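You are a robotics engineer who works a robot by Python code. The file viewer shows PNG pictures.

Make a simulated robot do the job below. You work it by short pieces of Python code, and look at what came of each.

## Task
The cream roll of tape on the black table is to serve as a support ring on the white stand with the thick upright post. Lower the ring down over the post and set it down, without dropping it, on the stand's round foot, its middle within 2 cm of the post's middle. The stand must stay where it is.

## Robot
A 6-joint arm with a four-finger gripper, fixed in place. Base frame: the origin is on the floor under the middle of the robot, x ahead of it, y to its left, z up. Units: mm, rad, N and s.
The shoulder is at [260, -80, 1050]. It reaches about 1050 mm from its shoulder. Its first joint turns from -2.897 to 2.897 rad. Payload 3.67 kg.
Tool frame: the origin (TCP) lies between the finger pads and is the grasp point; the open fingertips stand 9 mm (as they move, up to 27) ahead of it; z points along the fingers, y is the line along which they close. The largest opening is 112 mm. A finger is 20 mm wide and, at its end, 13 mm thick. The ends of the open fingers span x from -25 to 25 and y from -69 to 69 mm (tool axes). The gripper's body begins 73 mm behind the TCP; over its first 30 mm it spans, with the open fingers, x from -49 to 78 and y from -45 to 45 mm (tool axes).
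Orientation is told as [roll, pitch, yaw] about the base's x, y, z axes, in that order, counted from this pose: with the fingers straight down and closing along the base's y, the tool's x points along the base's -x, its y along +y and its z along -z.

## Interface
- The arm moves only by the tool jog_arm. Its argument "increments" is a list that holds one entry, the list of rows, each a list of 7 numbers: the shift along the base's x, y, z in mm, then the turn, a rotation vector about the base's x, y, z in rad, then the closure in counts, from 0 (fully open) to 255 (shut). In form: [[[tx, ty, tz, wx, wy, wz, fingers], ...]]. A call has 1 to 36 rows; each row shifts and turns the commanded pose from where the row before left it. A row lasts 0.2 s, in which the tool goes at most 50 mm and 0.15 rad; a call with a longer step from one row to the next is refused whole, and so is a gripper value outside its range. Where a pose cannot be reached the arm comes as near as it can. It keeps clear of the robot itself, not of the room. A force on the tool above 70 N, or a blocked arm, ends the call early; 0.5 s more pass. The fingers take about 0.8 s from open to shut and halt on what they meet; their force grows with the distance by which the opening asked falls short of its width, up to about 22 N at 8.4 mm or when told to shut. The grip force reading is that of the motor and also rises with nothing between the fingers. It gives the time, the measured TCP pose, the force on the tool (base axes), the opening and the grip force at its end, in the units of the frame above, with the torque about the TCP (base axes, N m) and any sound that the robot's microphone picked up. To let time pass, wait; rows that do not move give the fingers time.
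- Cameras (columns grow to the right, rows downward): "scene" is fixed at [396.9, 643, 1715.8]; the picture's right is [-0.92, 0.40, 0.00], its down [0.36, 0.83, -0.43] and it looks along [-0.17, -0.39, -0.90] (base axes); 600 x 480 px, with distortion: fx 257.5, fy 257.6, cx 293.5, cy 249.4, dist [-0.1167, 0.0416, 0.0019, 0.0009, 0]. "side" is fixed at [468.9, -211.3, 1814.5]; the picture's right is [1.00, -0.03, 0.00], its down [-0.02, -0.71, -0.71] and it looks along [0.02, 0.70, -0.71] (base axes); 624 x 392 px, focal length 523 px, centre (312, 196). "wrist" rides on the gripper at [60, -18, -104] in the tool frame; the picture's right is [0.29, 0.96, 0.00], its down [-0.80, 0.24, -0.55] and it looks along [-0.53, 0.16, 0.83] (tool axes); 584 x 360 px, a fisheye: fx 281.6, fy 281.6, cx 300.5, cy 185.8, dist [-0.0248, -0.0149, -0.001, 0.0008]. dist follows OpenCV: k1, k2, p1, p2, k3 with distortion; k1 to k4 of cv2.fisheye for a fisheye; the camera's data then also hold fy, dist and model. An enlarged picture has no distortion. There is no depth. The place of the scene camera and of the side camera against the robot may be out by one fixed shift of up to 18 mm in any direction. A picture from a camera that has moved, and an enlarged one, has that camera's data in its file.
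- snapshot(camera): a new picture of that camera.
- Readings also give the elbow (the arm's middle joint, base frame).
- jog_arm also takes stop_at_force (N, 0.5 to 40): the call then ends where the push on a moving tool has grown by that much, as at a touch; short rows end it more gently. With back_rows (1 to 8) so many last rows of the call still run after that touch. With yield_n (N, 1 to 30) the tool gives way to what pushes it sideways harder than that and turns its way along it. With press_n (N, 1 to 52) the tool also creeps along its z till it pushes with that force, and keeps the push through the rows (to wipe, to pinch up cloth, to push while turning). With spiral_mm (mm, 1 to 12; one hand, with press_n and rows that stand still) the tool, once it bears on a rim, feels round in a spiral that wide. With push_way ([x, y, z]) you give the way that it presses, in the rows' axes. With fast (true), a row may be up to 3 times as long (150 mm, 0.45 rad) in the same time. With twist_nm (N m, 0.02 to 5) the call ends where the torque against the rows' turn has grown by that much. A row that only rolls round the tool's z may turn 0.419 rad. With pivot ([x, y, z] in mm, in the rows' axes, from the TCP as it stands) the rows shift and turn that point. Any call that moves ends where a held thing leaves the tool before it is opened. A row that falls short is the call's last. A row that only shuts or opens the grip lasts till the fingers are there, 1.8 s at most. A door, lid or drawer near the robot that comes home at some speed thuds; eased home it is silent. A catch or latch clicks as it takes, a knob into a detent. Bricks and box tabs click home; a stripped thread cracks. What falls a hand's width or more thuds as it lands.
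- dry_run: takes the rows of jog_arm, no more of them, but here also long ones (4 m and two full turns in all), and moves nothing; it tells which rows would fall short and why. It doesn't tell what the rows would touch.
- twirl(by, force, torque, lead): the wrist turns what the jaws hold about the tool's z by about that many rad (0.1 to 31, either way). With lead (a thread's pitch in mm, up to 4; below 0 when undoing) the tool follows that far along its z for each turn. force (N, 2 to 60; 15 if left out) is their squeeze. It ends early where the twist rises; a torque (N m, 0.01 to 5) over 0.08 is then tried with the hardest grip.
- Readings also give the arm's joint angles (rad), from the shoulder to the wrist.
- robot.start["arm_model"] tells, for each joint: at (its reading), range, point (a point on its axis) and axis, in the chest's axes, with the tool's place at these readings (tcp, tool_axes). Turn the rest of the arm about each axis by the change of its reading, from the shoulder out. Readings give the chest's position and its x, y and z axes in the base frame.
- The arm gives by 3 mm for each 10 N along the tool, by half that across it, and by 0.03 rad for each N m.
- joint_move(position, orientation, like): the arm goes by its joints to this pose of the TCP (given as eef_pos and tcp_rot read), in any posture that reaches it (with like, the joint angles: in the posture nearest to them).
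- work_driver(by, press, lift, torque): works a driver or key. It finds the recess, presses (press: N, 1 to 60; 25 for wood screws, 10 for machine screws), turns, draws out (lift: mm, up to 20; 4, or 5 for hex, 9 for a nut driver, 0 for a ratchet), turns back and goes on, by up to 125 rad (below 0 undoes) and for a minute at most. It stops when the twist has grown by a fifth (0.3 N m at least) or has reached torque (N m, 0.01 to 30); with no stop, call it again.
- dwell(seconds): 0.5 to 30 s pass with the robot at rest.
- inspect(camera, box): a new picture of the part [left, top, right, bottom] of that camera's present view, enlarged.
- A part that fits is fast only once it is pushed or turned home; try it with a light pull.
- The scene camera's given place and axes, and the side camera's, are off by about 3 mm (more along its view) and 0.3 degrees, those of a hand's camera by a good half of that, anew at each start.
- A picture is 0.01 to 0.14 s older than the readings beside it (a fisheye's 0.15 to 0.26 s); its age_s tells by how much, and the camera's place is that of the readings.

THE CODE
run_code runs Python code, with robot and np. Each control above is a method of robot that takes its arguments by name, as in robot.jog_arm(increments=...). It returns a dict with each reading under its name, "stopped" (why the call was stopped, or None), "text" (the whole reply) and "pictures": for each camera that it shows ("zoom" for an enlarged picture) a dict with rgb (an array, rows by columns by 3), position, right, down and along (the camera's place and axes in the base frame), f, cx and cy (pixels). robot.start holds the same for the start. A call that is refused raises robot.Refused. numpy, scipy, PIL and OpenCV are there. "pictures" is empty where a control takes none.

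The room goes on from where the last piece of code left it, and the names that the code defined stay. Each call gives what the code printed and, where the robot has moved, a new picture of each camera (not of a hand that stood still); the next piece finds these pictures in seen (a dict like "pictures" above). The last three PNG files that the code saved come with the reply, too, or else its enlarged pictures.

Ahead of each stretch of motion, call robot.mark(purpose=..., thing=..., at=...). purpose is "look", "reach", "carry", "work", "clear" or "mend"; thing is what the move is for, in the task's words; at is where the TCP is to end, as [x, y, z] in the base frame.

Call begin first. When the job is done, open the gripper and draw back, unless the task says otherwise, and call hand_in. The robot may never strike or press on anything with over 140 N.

Request:
begin()

```text
The code runs in /workdir/runs/start0.
time: 0.0
eef_pos: [131.2, 353.6, 1343.1]
tcp_rot: [-0.001, 0.002, -0.001]
wrist_force: [0.3, -0.7, 0.0]
moment: [0.03, 0.0, 0.03]
grip_width: 112.1
gripper_force: 0.1
joint angles: [-2.016, 0.105, 0.0, 1.269, 0.0, 1.768, 2.016]
elbow: [223.6, -2.1, 1465.6]
chest position: [260.3, 0.2, 1048.6]
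chest axes: [[1.0, 0.0004, -0.0009], [-0.0004, 1.0, -0.0005], [0.0009, 0.0005, 1.0]]
at 0 s; pictures: scene, wrist, side
```

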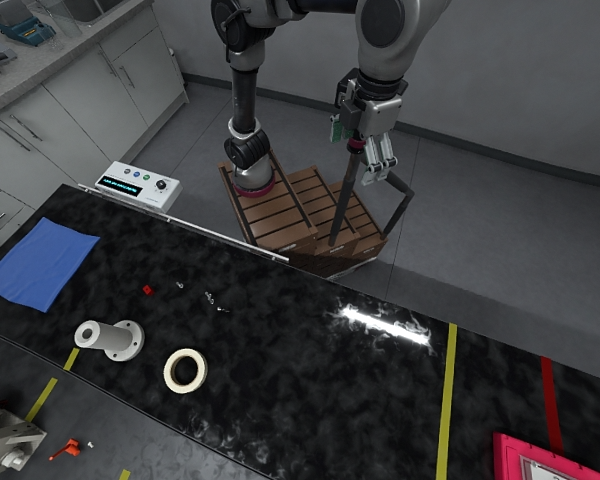

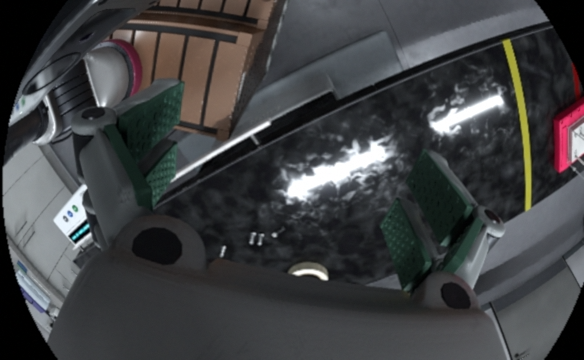

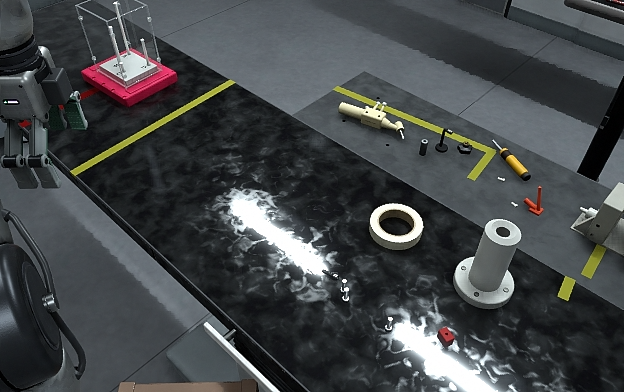

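```python
print(robot.start.keys())
print(robot.start['text'])
print(robot.start['arm_model'])
for k,v in robot.start['pictures'].items():
    print(k,{a:b for a,b in v.items() if a!='rgb'})
z1=robot.inspect(camera='side',box=[350,180,540,320])
z2=robot.inspect(camera='scene',box=[60,295,220,415])
for z in (z1,z2):
    print(z['text']); print({a:(b if a!='rgb' else b.shape) for a,b in z['pictures']['zoom'].items()})
```

```text
dict_keys(['stopped', 'text', 'time', 'eef_pos', 'tcp_rot', 'wrist_force', 'moment', 'grip_width', 'gripper_force', 'joint angles', 'elbow', 'chest position', 'chest axes', 'pictures', 'arm_model'])
time: 0.0
eef_pos: [131.2, 353.6, 1343.1]
tcp_rot: [-0.001, 0.002, -0.001]
wrist_force: [0.3, -0.7, 0.0]
moment: [0.03, 0.0, 0.03]
grip_width: 112.1
gripper_force: 0.1
joint angles: [-2.016, 0.105, 0.0, 1.269, 0.0, 1.768, 2.016]
elbow: [223.6, -2.1, 1465.6]
chest position: [260.3, 0.2, 1048.6]
chest axes: [[1.0, 0.0004, -0.0009], [-0.0004, 1.0, -0.0005], [0.0009, 0.0005, 1.0]]
{'at': [-2.01655, 0.10437, 0.0, 1.26903, -0.0007, 1.76767, 2.0162], 'range': [[-2.86234, 2.86234], [-1.46608, 2.05949], [0.0, 0.0], [0.03491, 2.56563], [-2.86234, 2.86234], [-2.00713, 2.00713], [-3.00197, 3.00197]], 'point': [[-0.8, -80.5, -149.1], [-0.9, -80.6, 0.9], [-6.8, -68.7, 127.5], [-37.5, -5.0, 418.5], [-85.0, 94.3, 481.4], [-130.9, 350.2, 531.7], [-130.9, 350.3, 461.7]], 'axis': [[0.0009, 0.0005, -1.0], [-0.9023, -0.4312, -0.001], [0.0, 0.0, 0.0], [-0.9023, -0.4312, -0.001], [-0.4229, 0.8846, 0.1963], [-0.9023, -0.431, -0.0017], [0.0012, 0.0014, -1.0]], 'slides': [False, False, False, False, False, False, False], 'tcp': [-130.7, 350.6, 295.2], 'tool_axes': [[-1.0, -0.0003, -0.0012], [-0.0003, 1.0, 0.0014], [0.0012, 0.0014, -1.0]]}
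scene {'position': array([ 396.9,  643. , 1715.8]), 'right': array([-0.9155,  0.4023,  0.    ]), 'down': array([ 0.3635,  0.8273, -0.4282]), 'along': array([-0.1722, -0.392 , -0.9037]), 'f': 257.5, 'cx': 293.5, 'cy': 249.4, 'fy': 257.6, 'dist': array([-0.1167,  0.0416,  0.0019,  0.0009,  0.    ]), 'model': 'radial', 'age_s': 0.033}
wrist {'position': array([  71.7,  335. , 1447.7]), 'right': array([-0.2889,  0.9574,  0.001 ]), 'down': array([0.7978, 0.24  , 0.5531]), 'along': array([ 0.5293,  0.1606, -0.8331]), 'f': 281.6, 'cx': 300.5, 'cy': 185.8, 'fy': 281.6, 'dist': array([-0.0248, -0.0149, -0.001 ,  0.0008]), 'model': 'fisheye', 'age_s': 0.237}
side {'position': array([ 468.9, -211.3, 1814.5]), 'right': array([ 0.9996, -0.0275,  0.    ]), 'down': array([-0.0195, -0.7088, -0.7051]), 'along': array([ 0.0194,  0.7049, -0.7091]), 'f': 522.8, 'cx': 312.0, 'cy': 196.0, 'age_s': 0.039}
2.80 times; it has an f, cx and cy of its own
{'position': array([ 468.9, -211.3, 1814.5]), 'right': array([ 0.9996, -0.0275,  0.    ]), 'down': array([-0.0195, -0.7088, -0.7051]), 'along': array([ 0.0194,  0.7049, -0.7091]), 'f': 1463.9, 'cx': -60.4, 'cy': 44.8, 'age_s': 0.039, 'rgb': (392, 624, 3)}
3.34 times; it has an f, cx and cy of its own
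{'position': array([ 396.9,  643. , 1715.8]), 'right': array([-0.9155,  0.4023,  0.    ]), 'down': array([ 0.3635,  0.8273, -0.4282]), 'along': array([-0.1722, -0.392 , -0.9037]), 'f': 859.0, 'cx': 848.4, 'cy': -136.7, 'age_s': 0.033, 'rgb': (479, 600, 3)}
at 0 s; pictures: 002_zoom.png, 003_zoom.png
```

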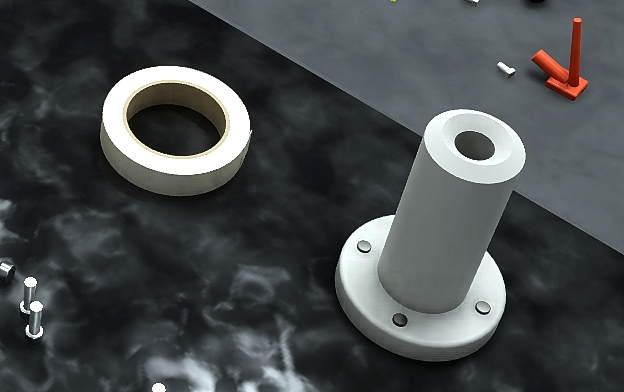

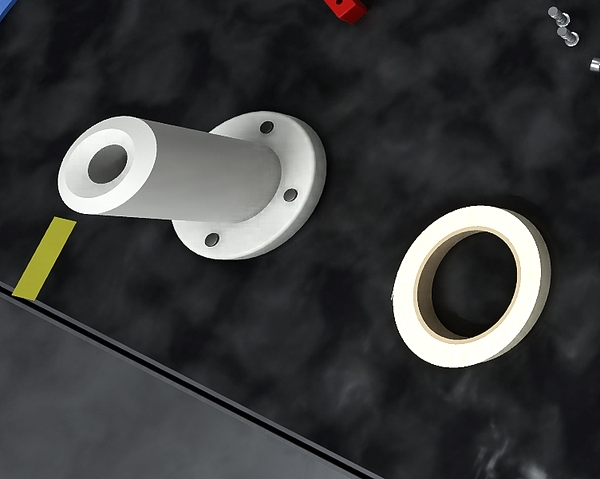

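```python
from PIL import Image
import cv2
Z={}
for name,cam,box in [('side_ring','side',[345,193,449,258]),('side_stand','side',[410,213,566,311]),('scene_ring','scene',[135,331,235,411]),('scene_stand','scene',[60,300,160,380])]:
    Z[name]=robot.inspect(camera=cam,box=box)['pictures']['zoom']
    print(name,{a:(b if a!='rgb' else b.shape) for a,b in Z[name].items() if a in('f','cx','cy','rgb')})
    im=Image.fromarray(Z[name]['rgb']); im=im.resize((im.width*2,im.height*2),Image.BICUBIC); im.save(name+'.png')
import os; print(os.getcwd())
```

```text
side_ring {'f': 3136.9, 'cx': -198.0, 'cy': 19.0, 'rgb': (392, 624, 3)}
side_stand {'f': 2091.2, 'cx': -392.0, 'cy': -68.0, 'rgb': (392, 624, 3)}
scene_ring {'f': 1365.1, 'cx': 909.9, 'cy': -439.4, 'rgb': (479, 600, 3)}
scene_stand {'f': 1330.6, 'cx': 1314.3, 'cy': -260.8, 'rgb': (479, 600, 3)}
/workdir/runs/start0
at 0 s; pictures: side_stand.png, scene_ring.png, scene_stand.png
```

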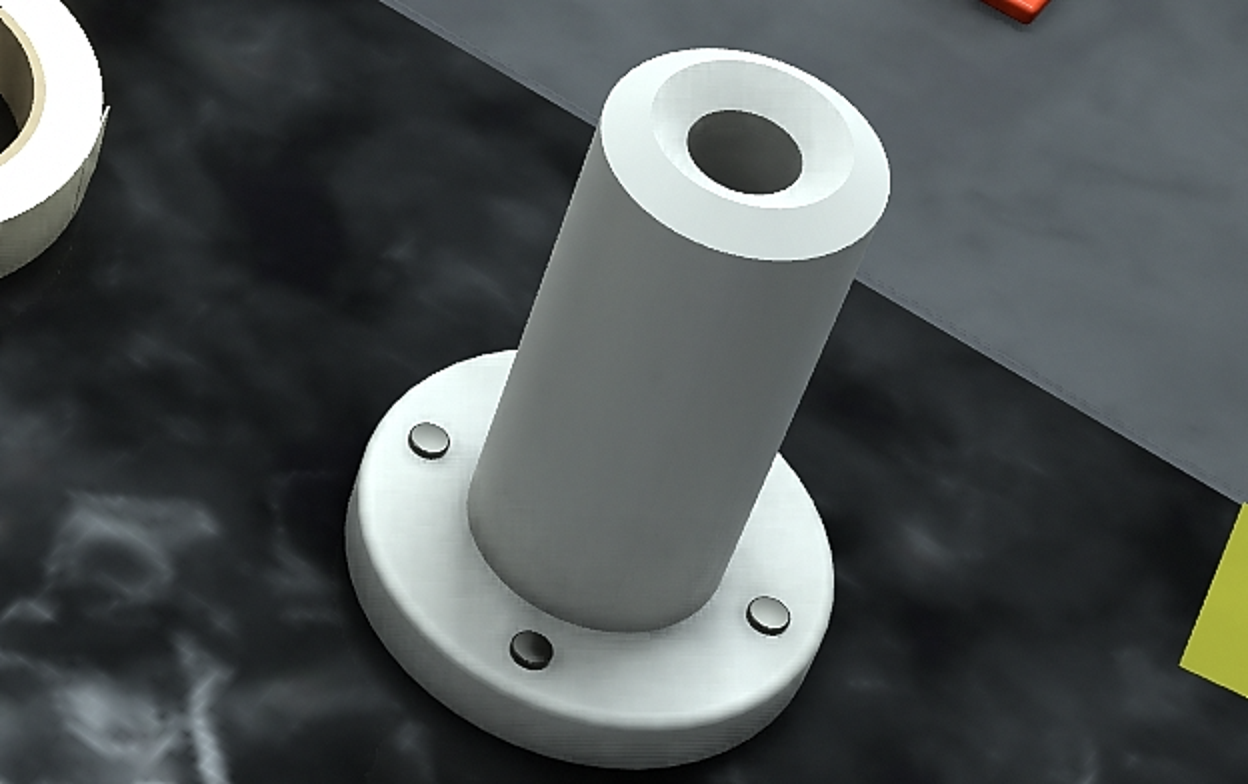

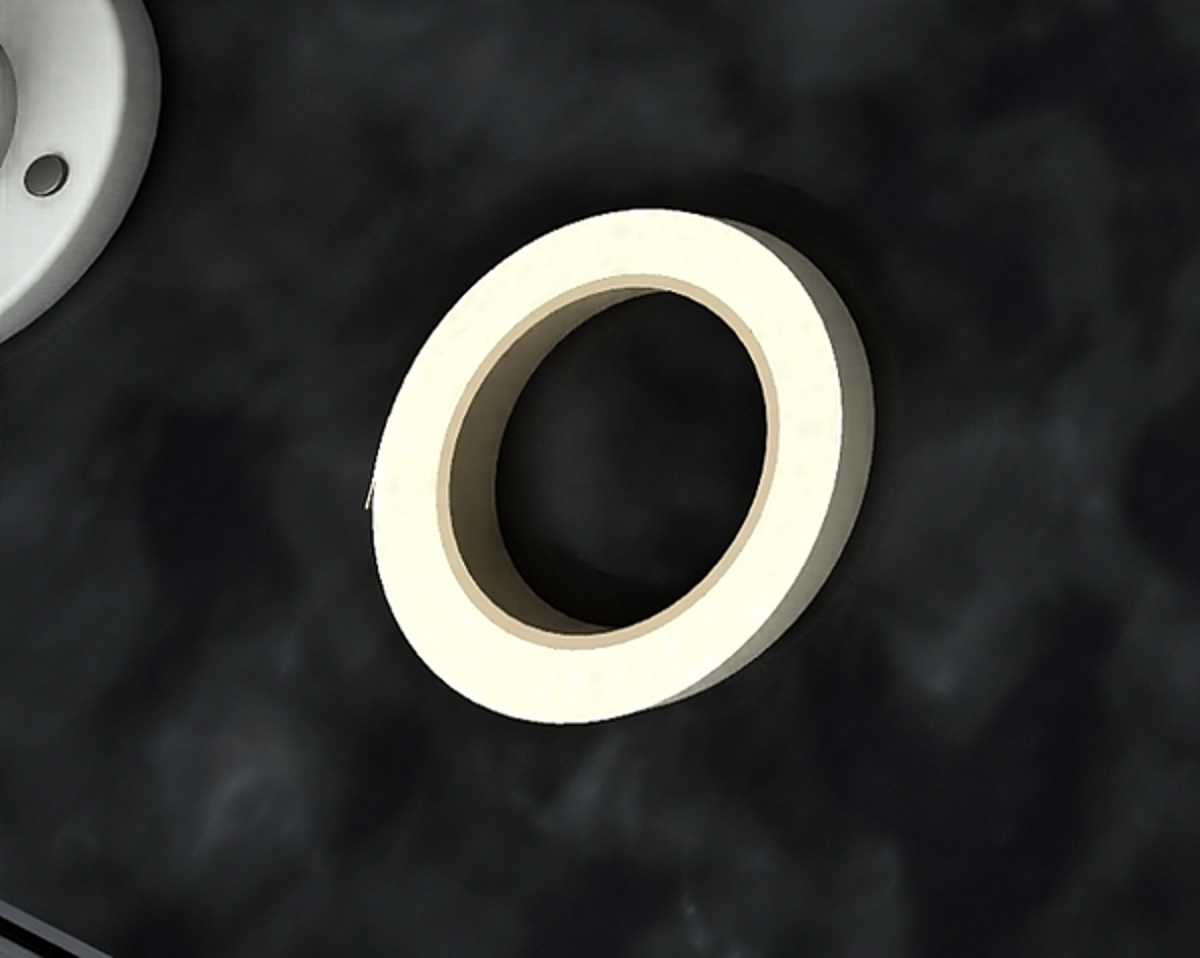

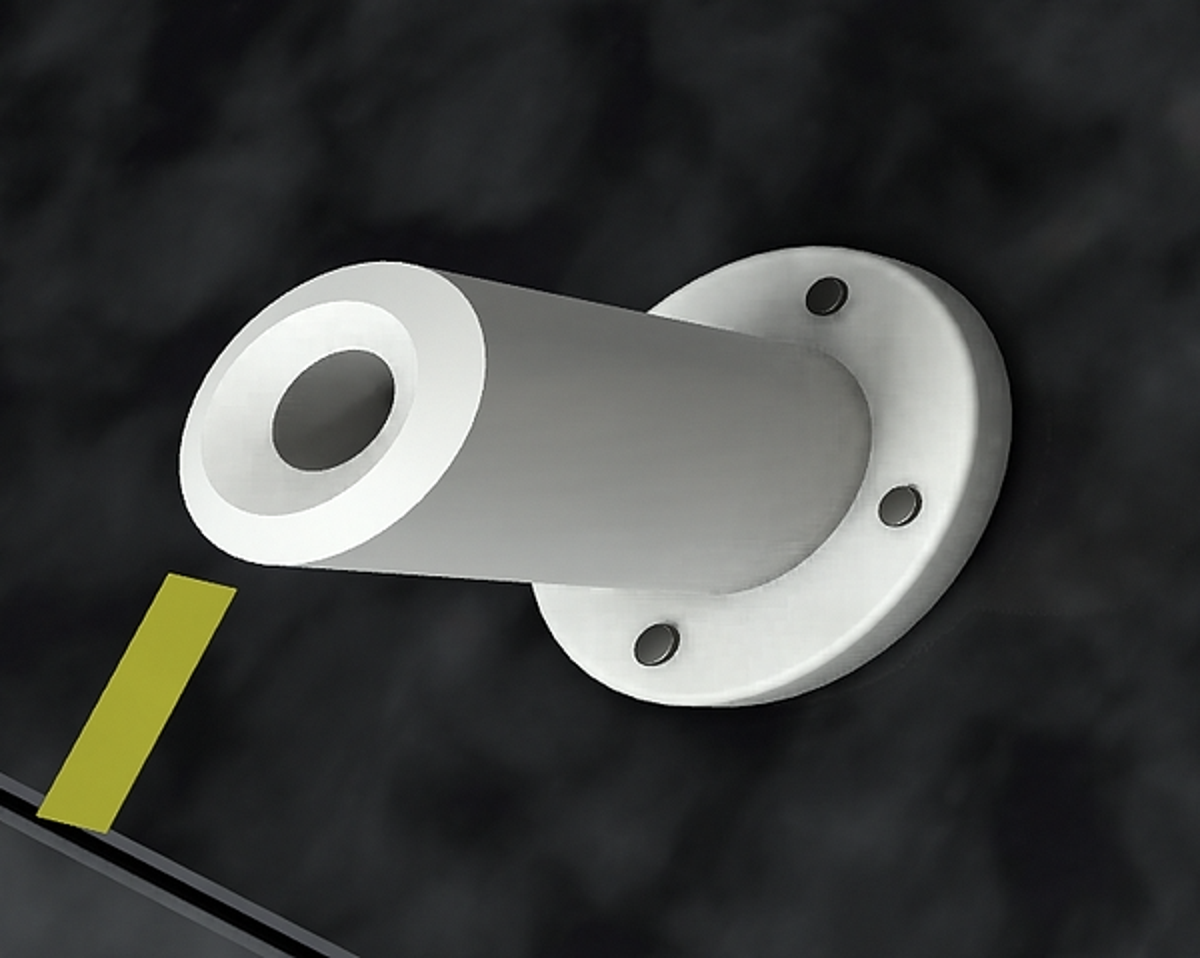

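View /workdir/runs/start0/side_ring.png

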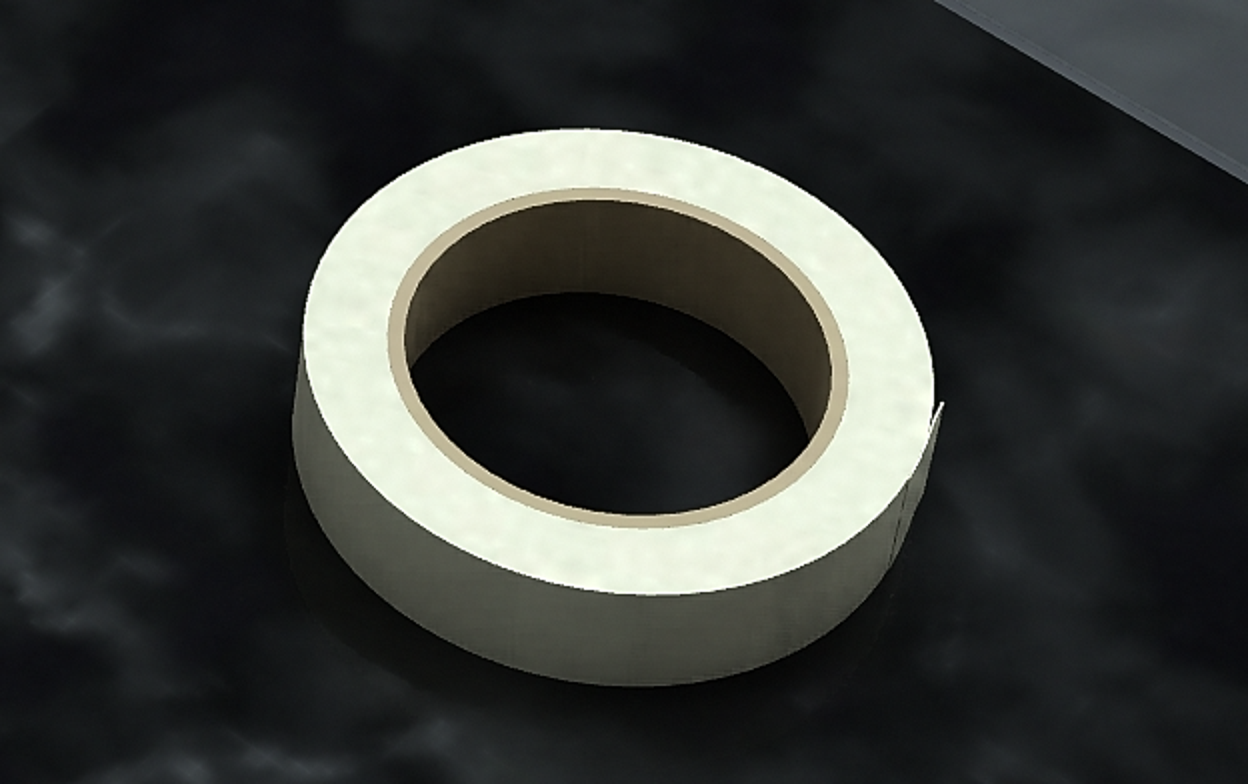

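```python
from scipy.optimize import least_squares
from scipy.ndimage import map_coordinates, gaussian_filter
def ray(c,u,v):
    u=np.asarray(u,float);v=np.asarray(v,float)
    x=(u-c['cx'])/c['f']; y=(v-c['cy'])/c.get('fy',c['f'])
    if c.get('model')=='fisheye':
        K=np.array([[c['f'],0,c['cx']],[0,c['fy'],c['cy']],[0,0,1]])
        p=cv2.fisheye.undistortPoints(np.stack([u,v],-1).reshape(-1,1,2),K,np.array(c['dist'])).reshape(u.shape+(2,)); x=p[...,0];y=p[...,1]
    elif c.get('model')=='radial':
        K=np.array([[c['f'],0,c['cx']],[0,c['fy'],c['cy']],[0,0,1]])
        p=cv2.undistortPoints(np.stack([u,v],-1).reshape(-1,1,2),K,np.array(c['dist'])).reshape(u.shape+(2,)); x=p[...,0];y=p[...,1]
    d=x[...,None]*c['right']+y[...,None]*c['down']+c['along']
    return d/np.linalg.norm(d,axis=-1,keepdims=True)
def proj(c,P):
    P=np.asarray(P,float); d=P-c['position']
    X=d@c['right'];Y=d@c['down'];Zz=d@c['along']
    x=X/Zz;y=Y/Zz
    if c.get('model')=='fisheye':
        r=np.hypot(X,Y); th=np.arctan2(r,Zz);k=c['dist']
        td=th*(1+k[0]*th**2+k[1]*th**4+k[2]*th**6+k[3]*th**8); x=X/r*td;y=Y/r*td
    elif c.get('model')=='radial':
        k1,k2,p1,p2,k3=c['dist'];r2=x*x+y*y;s=1+k1*r2+k2*r2**2+k3*r2**3
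        x,y=x*s+2*p1*x*y+p2*(r2+2*x*x),y*s+p1*(r2+2*y*y)+2*p2*x*y
    return np.stack([c['cx']+c['f']*x,c['cy']+c.get('fy',c['f'])*y],-1)
def onz(c,u,v,z):
    d=ray(c,u,v); t=(z-c['position'][2])/d[...,2]; return c['position']+t[...,None]*d
def tri(obs):
    A=np.zeros((3,3));b=np.zeros(3)
    for c,u,v in obs:
        d=ray(c,u,v);M=np.eye(3)-np.outer(d,d);A+=M;b+=M@c['position']
    P=np.linalg.solve(A,b)
    return P,[float(np.linalg.norm(np.cross(P-c['position'],ray(c,u,v)))) for c,u,v in obs]
h=lambda n,u,v:(Z[n],u/2,v/2)
print('ring top',tri([h('side_ring',618,355),h('scene_ring',608,461)]))
print('post hole',tri([h('side_stand',745,152),h('scene_stand',334,410)]))
print('post top',tri([h('side_stand',753,133),h('scene_stand',310,408)]))
print('bolt',tri([h('side_stand',531,649),h('scene_stand',826,296)]))
print('bolt',tri([h('side_stand',429,439),h('scene_stand',899,505)]))
print('tape end',tri([h('side_ring',943,402),h('scene_ring',366,509)]))
```

```text
ring top (array([670.31352811, 534.16313145, 978.98602927]), [0.4929342157395753, 0.4929342157398512])
post hole (array([ 823.11949277,  386.11718437, 1113.49688086]), [0.5402935855490133, 0.5402935855491621])
post top (array([ 823.35119622,  386.27853442, 1119.6952365 ]), [0.5090926674742672, 0.5090926674744949])
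bolt (array([797.29446508, 349.75719156, 976.01064471]), [0.4468654938199548, 0.4468654938196787])
bolt (array([787.06259768, 411.73193172, 976.42244615]), [0.6181031720712623, 0.6181031720710016])
tape end (array([726.11926334, 521.06840211, 979.2410133 ]), [0.6939086641289613, 0.6939086641291382])
at 0 s; pictures: none, as the robot has not moved
```

```python
def circ(cx,cy,z,r,a):
    return np.stack([cx+r*np.cos(a),cy+r*np.sin(a),np.full_like(a,z)],-1)
def fitc(P):
    A=np.c_[2*P[:,0],2*P[:,1],np.ones(len(P))]; s=np.linalg.lstsq(A,(P[:,:2]**2).sum(1),rcond=None)[0]
    r=np.sqrt(s[2]+s[0]**2+s[1]**2); return s[0],s[1],r,np.std(np.hypot(P[:,0]-s[0],P[:,1]-s[1]))
def pts(n,L,z):
    L=np.array(L,float)/2; return onz(Z[n],L[:,0],L[:,1],z)
print('ring outer side',fitc(pts('side_ring',[(303,335),(590,128),(934,380),(655,595),(400,503),(800,186),(850,538),(380,200)],979)))
print('ring inner side',fitc(pts('side_ring',[(405,340),(595,199),(832,372),(640,515)],979)))
print('ring outer scene',fitc(pts('scene_ring',[(373,510),(655,209),(842,410),(565,723)],979)))
print('ring inner scene',fitc(pts('scene_ring',[(449,495),(640,288),(767,425),(580,635)],979)))
print('post chamfer side',fitc(pts('side_stand',[(601,125),(710,47),(890,180),(785,260)],1113.5)))
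print('post chamfer scene',fitc(pts('scene_stand',[(180,465),(390,262),(486,360),(275,566)],1113.5)))
def overlay(c,items,name,s=2):
    im=cv2.resize(np.ascontiguousarray(c['rgb']),None,fx=s,fy=s,interpolation=cv2.INTER_CUBIC)
    a=np.linspace(0,2*np.pi,120)
    for it,col in items:
        p=proj(c,circ(*it,a))*s if len(it)==4 and np.ndim(it[0])==0 else proj(c,it)*s
        for q in p:
            if np.all(np.abs(q)<1e4): cv2.circle(im,(int(round(q[0])),int(round(q[1]))),1,col,-1)
    Image.fromarray(im).save(name)
R=(255,0,0);G=(0,255,0);B=(0,128,255)
ring=[((670.3,534.2,979,56.3),R),((670.3,534.2,979,38.1),R),((670.3,534.2,955,56.3),G),((670.3,534.2,955,38.1),G)]
stand=[((823.2,386.2,1113.5,30),R),((823.2,386.2,975,30),R),((823.2,386.2,975,57),G),((823.2,386.2,955,57),B)]
overlay(Z['side_ring'],ring,'o1.png');overlay(Z['side_stand'],stand,'o2.png');overlay(Z['scene_stand'],stand,'o3.png')
```

```text
ring outer side (np.float64(671.2871044089832), np.float64(534.7414240371751), np.float64(55.69906748568284), np.float64(0.5265239632991746))
ring inner side (np.float64(670.8603518693945), np.float64(534.7746173601305), np.float64(37.93688429110884), np.float64(0.002223180798761101))
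ring outer scene (np.float64(669.3215462326415), np.float64(533.3116038138791), np.float64(55.8664812341063), np.float64(0.034161048413616696))
ring inner scene (np.float64(669.4348465706), np.float64(533.3970725262891), np.float64(37.81018958348383), np.float64(0.05038265217998193))
post chamfer side (np.float64(823.7203647330705), np.float64(386.72753462505995), np.float64(31.026106531602327), np.float64(0.0710995707079132))
post chamfer scene (np.float64(822.424744564288), np.float64(386.2943600687026), np.float64(30.901517537387328), np.float64(0.07981254476428974))
at 0 s; pictures: o1.png, o2.png, o3.png
```

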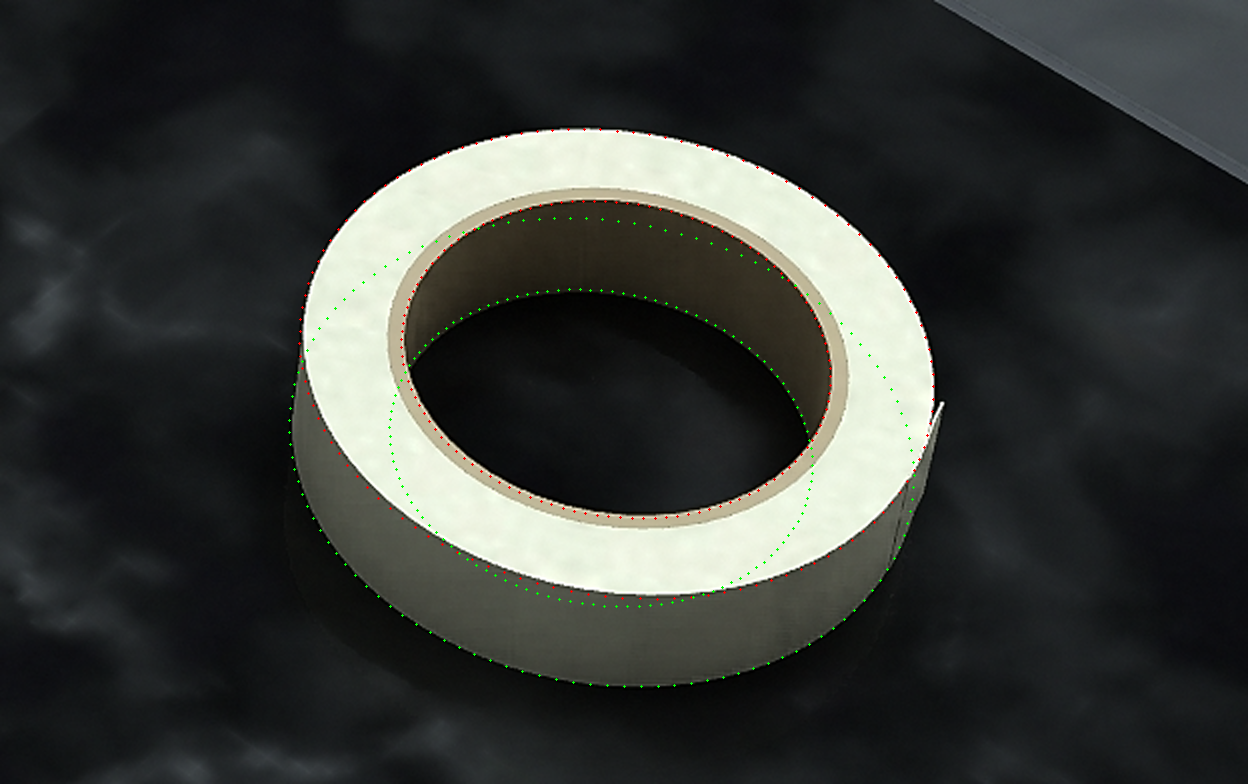

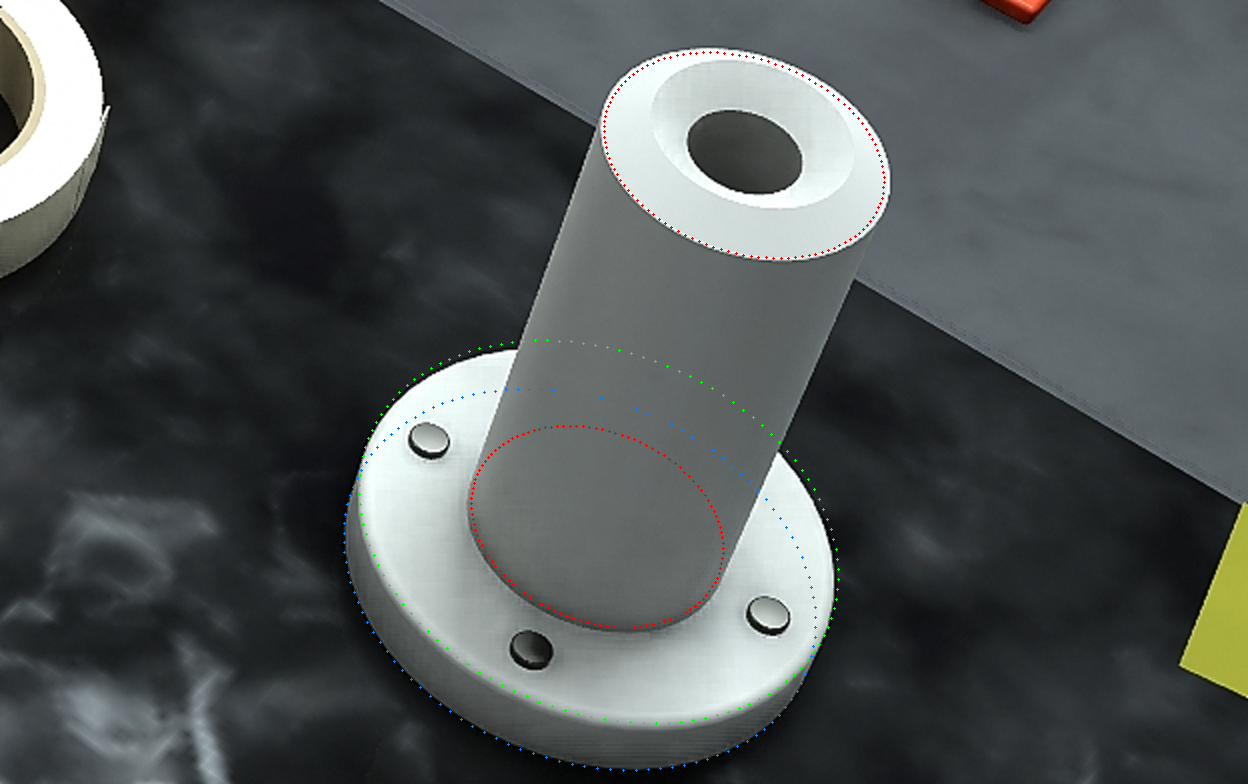

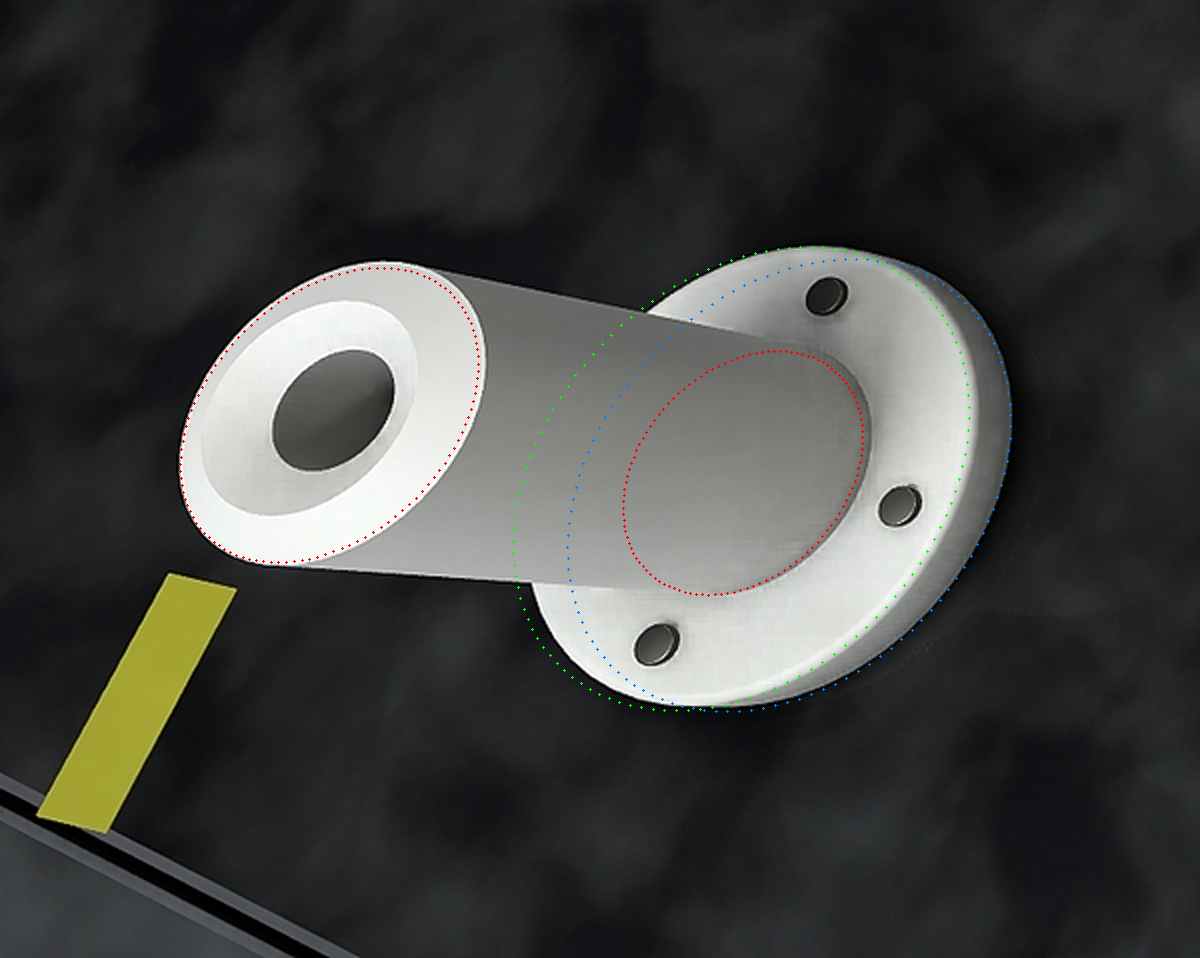

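```python
def zoom(name,cam,box,s=2,save=True):
    Z[name]=robot.inspect(camera=cam,box=box)['pictures']['zoom']
    if save:
        im=Image.fromarray(Z[name]['rgb']); im=im.resize((im.width*s,im.height*s),Image.BICUBIC); im.save(name+'.png')
    return Z[name]
zoom('scene_grip','scene',[295,70,445,190]);zoom('side_grip','side',[0,30,150,200]);zoom('side_bits','side',[310,255,470,355])
```

```text
at 0 s; pictures: scene_grip.png, side_grip.png, side_bits.png
```

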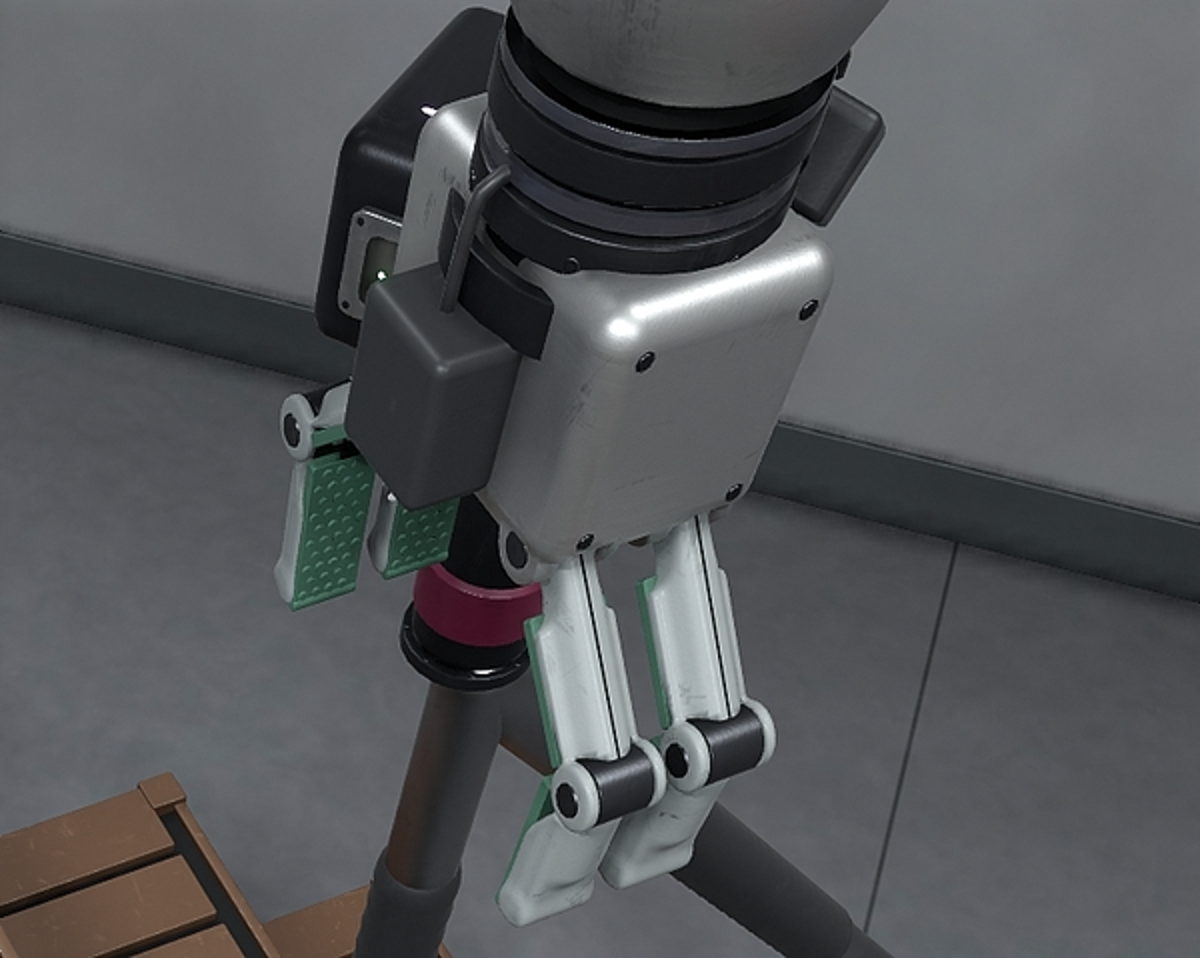

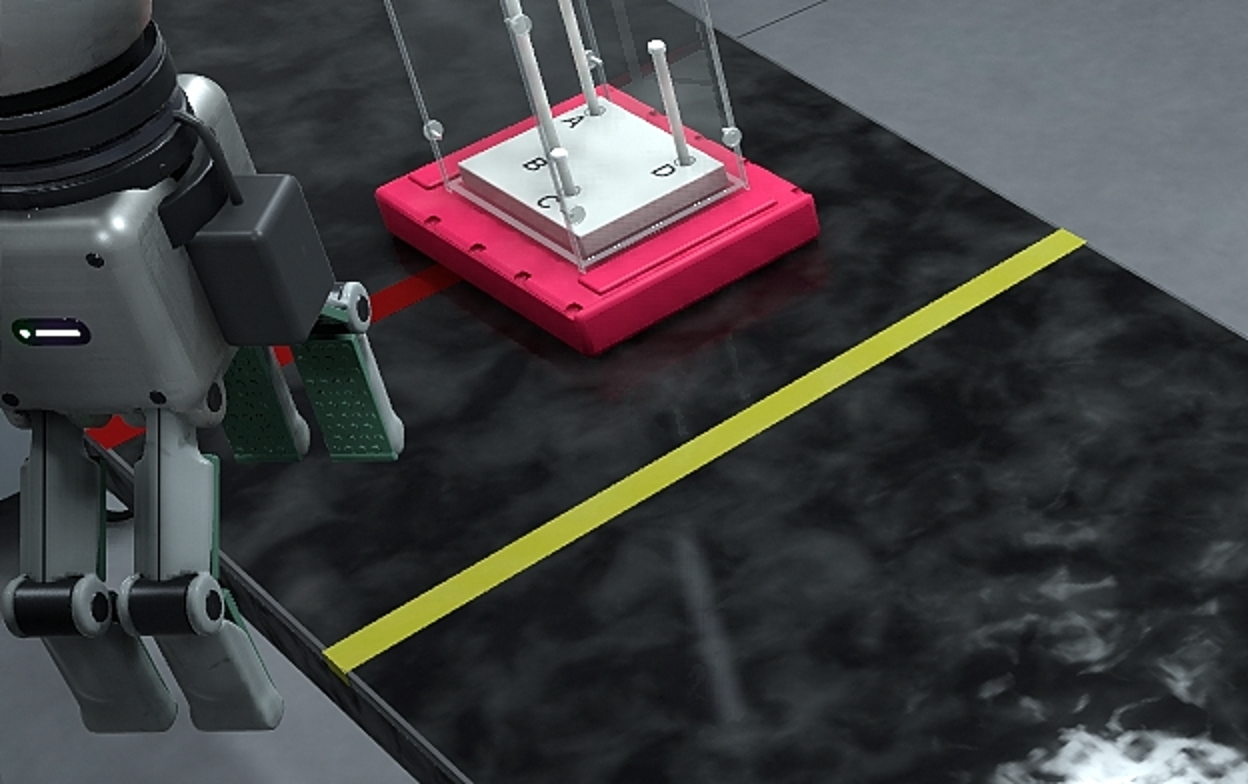

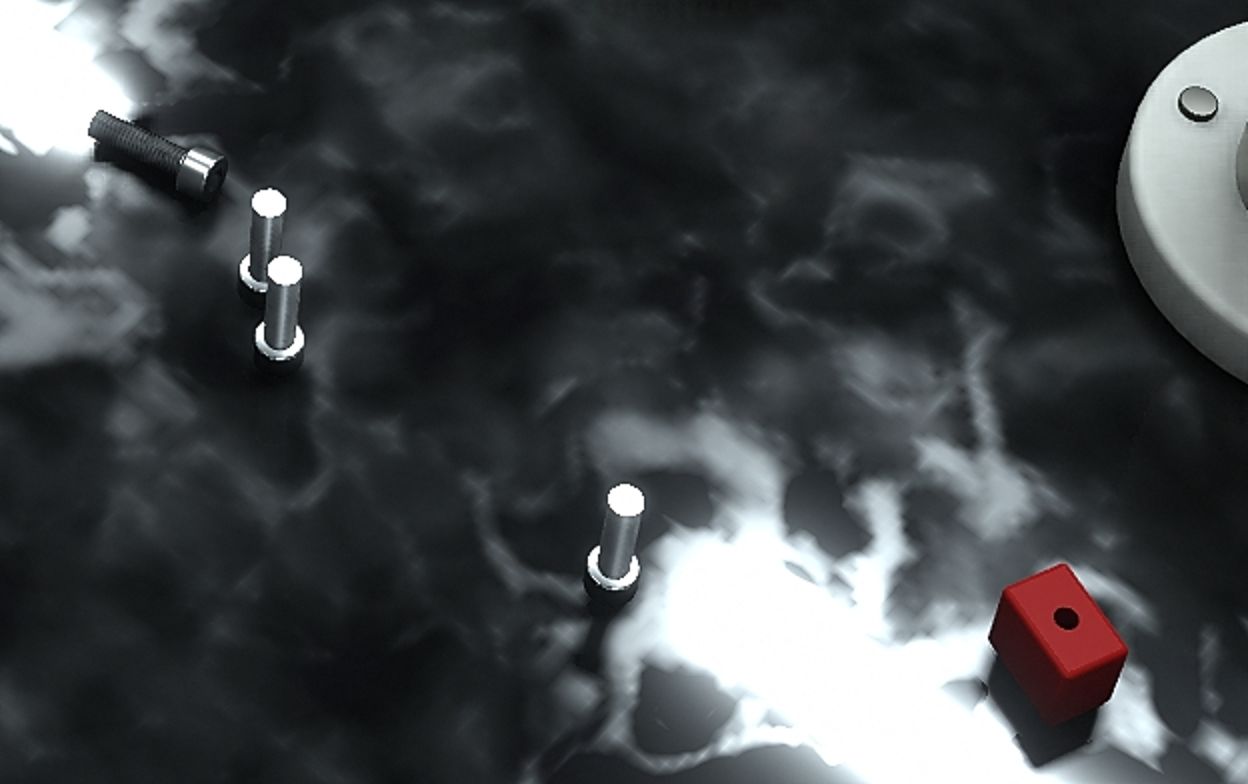

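```python
from scipy.spatial.transform import Rotation as Rot
np.set_printoptions(precision=3,suppress=True,linewidth=150)
R0=np.diag([-1.,1,-1])
def Rtool(rpy): return Rot.from_euler('xyz',rpy).as_matrix()@R0
st=robot.start
p0=np.array(st['eef_pos']);Rs=Rtool(st['tcp_rot'])
W=lambda t:p0+Rs@np.array(t,float)
obs=[('scene_grip',(292,610),(-25,-56,9)),('scene_grip',(355,592),(-5,-56,9)),('scene_grip',(385,578),(5,-56,9)),('scene_grip',(447,562),(25,-56,9)),
('side_grip',(234,460),(25,56,9)),('side_grip',(298,460),(5,56,9)),('side_grip',(332,460),(-5,56,9)),('side_grip',(398,460),(-25,56,9))]
f=lambda s:np.concatenate([proj(Z[n],W(t)+s)*2-np.array(u) for n,u,t in obs])
r=least_squares(f,np.zeros(3));print('apparent minus true',r.x,r.fun)
sh=r.x
for a,b in [((378,285),(260,232)),((440,370),(298,180)),((348,425),(297,343)),((408,508),(335,285)),((568,797),(358,305)),((291,428),(212,604))]:
    P,e=tri([h('scene_grip',*a),h('side_grip',*b)]);print(Rs.T@(P-sh-p0),e)
for nm,b,t in [('lying',(200,190),None),('b1',(262,290),(268,203)),('b2',(279,358),(285,270)),('b3',(610,585),(625,499)),('red',(1050,675),(1065,618))]:
    P=onz(Z['side_bits'],b[0]/2,b[1]/2,955)
    hh=None
    if t:
        zs=np.arange(955,1020,.5);Q=np.array([proj(Z['side_bits'],[P[0],P[1],z])*2 for z in zs]);hh=zs[np.argmin(np.linalg.norm(Q-t,axis=1))]-955
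    print(nm,P,hh)
sc=st['pictures']['scene']
for u in [(62,184),(330,281),(599,374),(290,262),(80,185),(182,182),(113,161),(165,212)]:
    print(u,onz(sc,u[0],u[1],955))
```

```text
apparent minus true [-0.047 -5.784  8.081] [ 1.316 -0.026  0.912 -2.551  1.905  1.287  1.288 -2.84   3.314  1.979  3.214  1.039  1.139  0.57  -1.062 -0.369]
[ -47.209  -12.789 -118.139] [0.008605545167240367, 0.008605545167517187]
[ -47.898   14.561 -116.976] [0.3667302780012545, 0.3667302780012315]
[-46.635 -14.697 -84.603] [0.4280625566378004, 0.42806255663797943]
[-47.542  14.03  -84.053] [0.15464430807404944, 0.1546443080741241]
[-25.189  68.633 -40.176] [0.5995554465548248, 0.599555446554844]
[-26.08  -69.039 -39.813] [0.4434116106532888, 0.4434116106529426]
lying [533.271 407.274 955.   ] None
b1 [547.032 376.272 955.   ] 37.0
b2 [549.835 356.083 955.   ] 37.5
b3 [623.616 290.764 955.   ] 37.5
red [722.973 264.458 955.   ] 25.0
(62, 184) [ 999.285 -340.896  955.   ]
(330, 281) [191.93  457.628 955.   ]
(599, 374) [-380.446 1012.226  955.   ]
(290, 262) [280.085 349.258 955.   ]
(80, 185) [ 926.984 -300.632  955.   ]
(182, 182) [ 530.785 -125.164  955.   ]
(113, 161) [ 784.559 -374.597  955.   ]
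(165, 212) [619.141 -13.281 955.   ]
at 0 s; pictures: none, as the robot has not moved
```

```python
am=st['arm_model'];CP=np.array(st['chest position']);CA=np.array(st['chest axes']).T
q0=np.array(am['at']);PT=np.array(am['point']);AX=np.array(am['axis']);RG=np.array(am['range'])
def fk(q):
    Rm=np.eye(3);t=np.zeros(3);P=[];A=[]
    for i in range(7):
        P.append(CP+CA@(Rm@PT[i]+t));A.append(CA@Rm@AX[i])
        if i==2: continue
        Ri=Rot.from_rotvec(AX[i]/np.linalg.norm(AX[i])*(q[i]-q0[i])).as_matrix()
        t=t+Rm@(PT[i]-Ri@PT[i]);Rm=Rm@Ri
    return CP+CA@(Rm@np.array(am['tcp'])+t),CA@Rm@np.array(am['tool_axes']).T,np.array(P),np.array(A)
print(fk(q0))
def Rg(head,al,camup=True):
    hd=np.radians(head);a=np.radians(al)
    fw=np.array([np.cos(hd),np.sin(hd),0]);up=np.array([0,0,1.])
    z=fw*np.cos(a)-up*np.sin(a);x=fw*np.sin(a)+up*np.cos(a)
    if not camup:x=-x
    return np.c_[x,np.cross(z,x),z]
idx=[0,1,3,4,5,6]
def ik(p,Rt,qi):
    def f(v):
        q=np.zeros(7);q[idx]=v;pp,RR,_,_=fk(q)
        return np.r_[(pp-p)/200,Rot.from_matrix(RR@Rt.T).as_rotvec()]
    r=least_squares(f,np.array(qi)[idx]);q=np.zeros(7);q[idx]=r.x;return q,np.linalg.norm(r.fun)
wrap=lambda a:(a+np.pi)%(2*np.pi)-np.pi
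for nm,p in [('ring',[670,540,978]),('stand',[823,392,998])]:
  for cu,al in [(True,25),(False,36)]:
    for hd in [0,20,40,60,80,100]:
        sols=[]
        for q5,q6 in [(0,-.5),(1.5,.7),(-1.5,.7),(1.2,-.7),(-1.2,-.7)]:
            q,e=ik(np.array(p,float),Rg(hd,al,cu),[-.9,.7,0,1.7,q5,q6,1.5])
            q=wrap(q)
            if e<1e-3 and q[3]>0 and not any(np.allclose(q,s,atol=.01) for s in sols):sols.append(q)
        print(nm,cu,hd,*[s[idx].round(2) for s in sols])
zoom('scene_arm','scene',[190,0,470,224])
```

```text
(array([ 129.725,  350.895, 1343.742]), array([[-1.   , -0.001,  0.   ],
       [-0.001,  1.   ,  0.001],
       [-0.   ,  0.001, -1.   ]]), array([[ 259.398,  -80.375,  899.541],
       [ 259.433,  -80.4  , 1049.541],
       [ 253.642,  -68.439, 1176.14 ],
       [ 223.179,   -4.606, 1467.136],
       [ 175.696,   94.707, 1530.029],
       [ 129.738,  350.613, 1580.243],
       [ 129.675,  350.678, 1510.243]]), array([[-0.   ,  0.   , -1.   ],
       [-0.902, -0.432,  0.   ],
       [ 0.   ,  0.   ,  0.   ],
       [-0.902, -0.432,  0.   ],
       [-0.423,  0.885,  0.196],
       [-0.902, -0.431, -0.001],
       [ 0.   ,  0.001, -1.   ]]))
ring True 0 [-1.24  0.85  1.27  1.8  -1.08  1.99] [-1.27  0.82  1.67 -1.52  1.05 -0.73]
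ring True 20 [-1.21  0.73  1.53  1.5  -0.76  2.12] [-1.15  0.7   1.9  -2.03  0.82 -0.53]
ring True 40 [-1.17  0.66  1.72  0.96 -0.53  2.46] [-0.98  0.64  1.96 -2.69  0.63 -0.25]
ring True 60 [-1.09  0.63  1.9   0.08 -0.53  3.09] [-0.84  0.64  1.84  2.74  0.5   0.27]
ring True 80 [-0.93  0.66  1.96 -0.7  -0.69 -2.78] [-0.79  0.68  1.65  1.95  0.59  0.84]
ring True 100 [-0.77  0.74  1.84 -1.31 -0.89 -2.53] [-0.75  0.77  1.45  1.51  0.87  1.08]
ring False 0 [-1.26  0.78  1.63 -1.3   0.92  2.21] [-1.18  0.81  1.25  2.04 -0.99 -1.35]
ring False 20 [-1.14  0.7   1.47  1.86 -0.65 -1.39] [-1.16  0.67  1.85 -1.76  0.64  2.35]
ring False 40 [-1.08  0.63  1.59  1.6  -0.31 -1.37] [-0.99  0.61  1.92 -2.47  0.38  2.68]
ring False 60 [-1.09  0.61  1.8   0.16 -0.21 -0.14] [-0.91  0.61  1.65  2.06  0.13 -2.15]
ring False 80 [-0.92  0.62  1.92 -0.96 -0.47  0.61] [-0.87  0.65  1.56  1.43  0.42 -1.75]
ring False 100 [-0.77  0.7   1.79 -1.57 -0.73  0.85] [-0.81  0.73  1.4   1.21  0.77 -1.77]
stand True 0 [-0.93  0.7   1.51  1.59 -0.82  2.06] [-0.9   0.67  1.9  -1.91  0.85 -0.6 ]
stand True 20 [-0.89  0.62  1.7   1.12 -0.54  2.33] [-0.73  0.6   1.99 -2.55  0.64 -0.33]
stand True 40 [-0.83  0.59  1.89  0.25 -0.48  2.97] [-0.57  0.59  1.89  2.89  0.48  0.17]
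stand True 60 [-0.67  0.6   1.99 -0.6  -0.64 -2.81] [-0.51  0.62  1.7   2.02  0.54  0.81]
stand True 80 [-0.5   0.67  1.9  -1.24 -0.85 -2.54] [-0.46  0.7   1.51  1.55  0.82  1.08]
stand True 100 [-0.4   0.8   1.65 -1.7  -1.1  -2.37] [-0.44  0.83  1.25  1.29  1.14  1.18]
stand False 0 [-0.9   0.64  1.84 -1.63  0.69  2.28] [-0.86  0.67  1.46  1.92 -0.71 -1.41]
stand False 20 [-0.8   0.59  1.6   1.72 -0.36 -1.46] [-0.73  0.57  1.95 -2.28  0.41  2.55]
stand False 40 [-0.79  0.56  1.71  0.78 -0.1  -0.73] [-0.61  0.56  1.71  2.34  0.1  -2.4 ]
stand False 60 [-0.66  0.57  1.95 -0.87 -0.41  0.59] [-0.6   0.59  1.6   1.42  0.36 -1.69]
stand False 80 [-0.5   0.64  1.84 -1.51 -0.69  0.86] [-0.53  0.67  1.46  1.23  0.71 -1.73]
stand False 100 [-0.41  0.76  1.6  -1.91 -0.99  0.96] [-0.49  0.79  1.23  1.07  1.07 -1.78]
at 0 s; pictures: scene_arm.png
```

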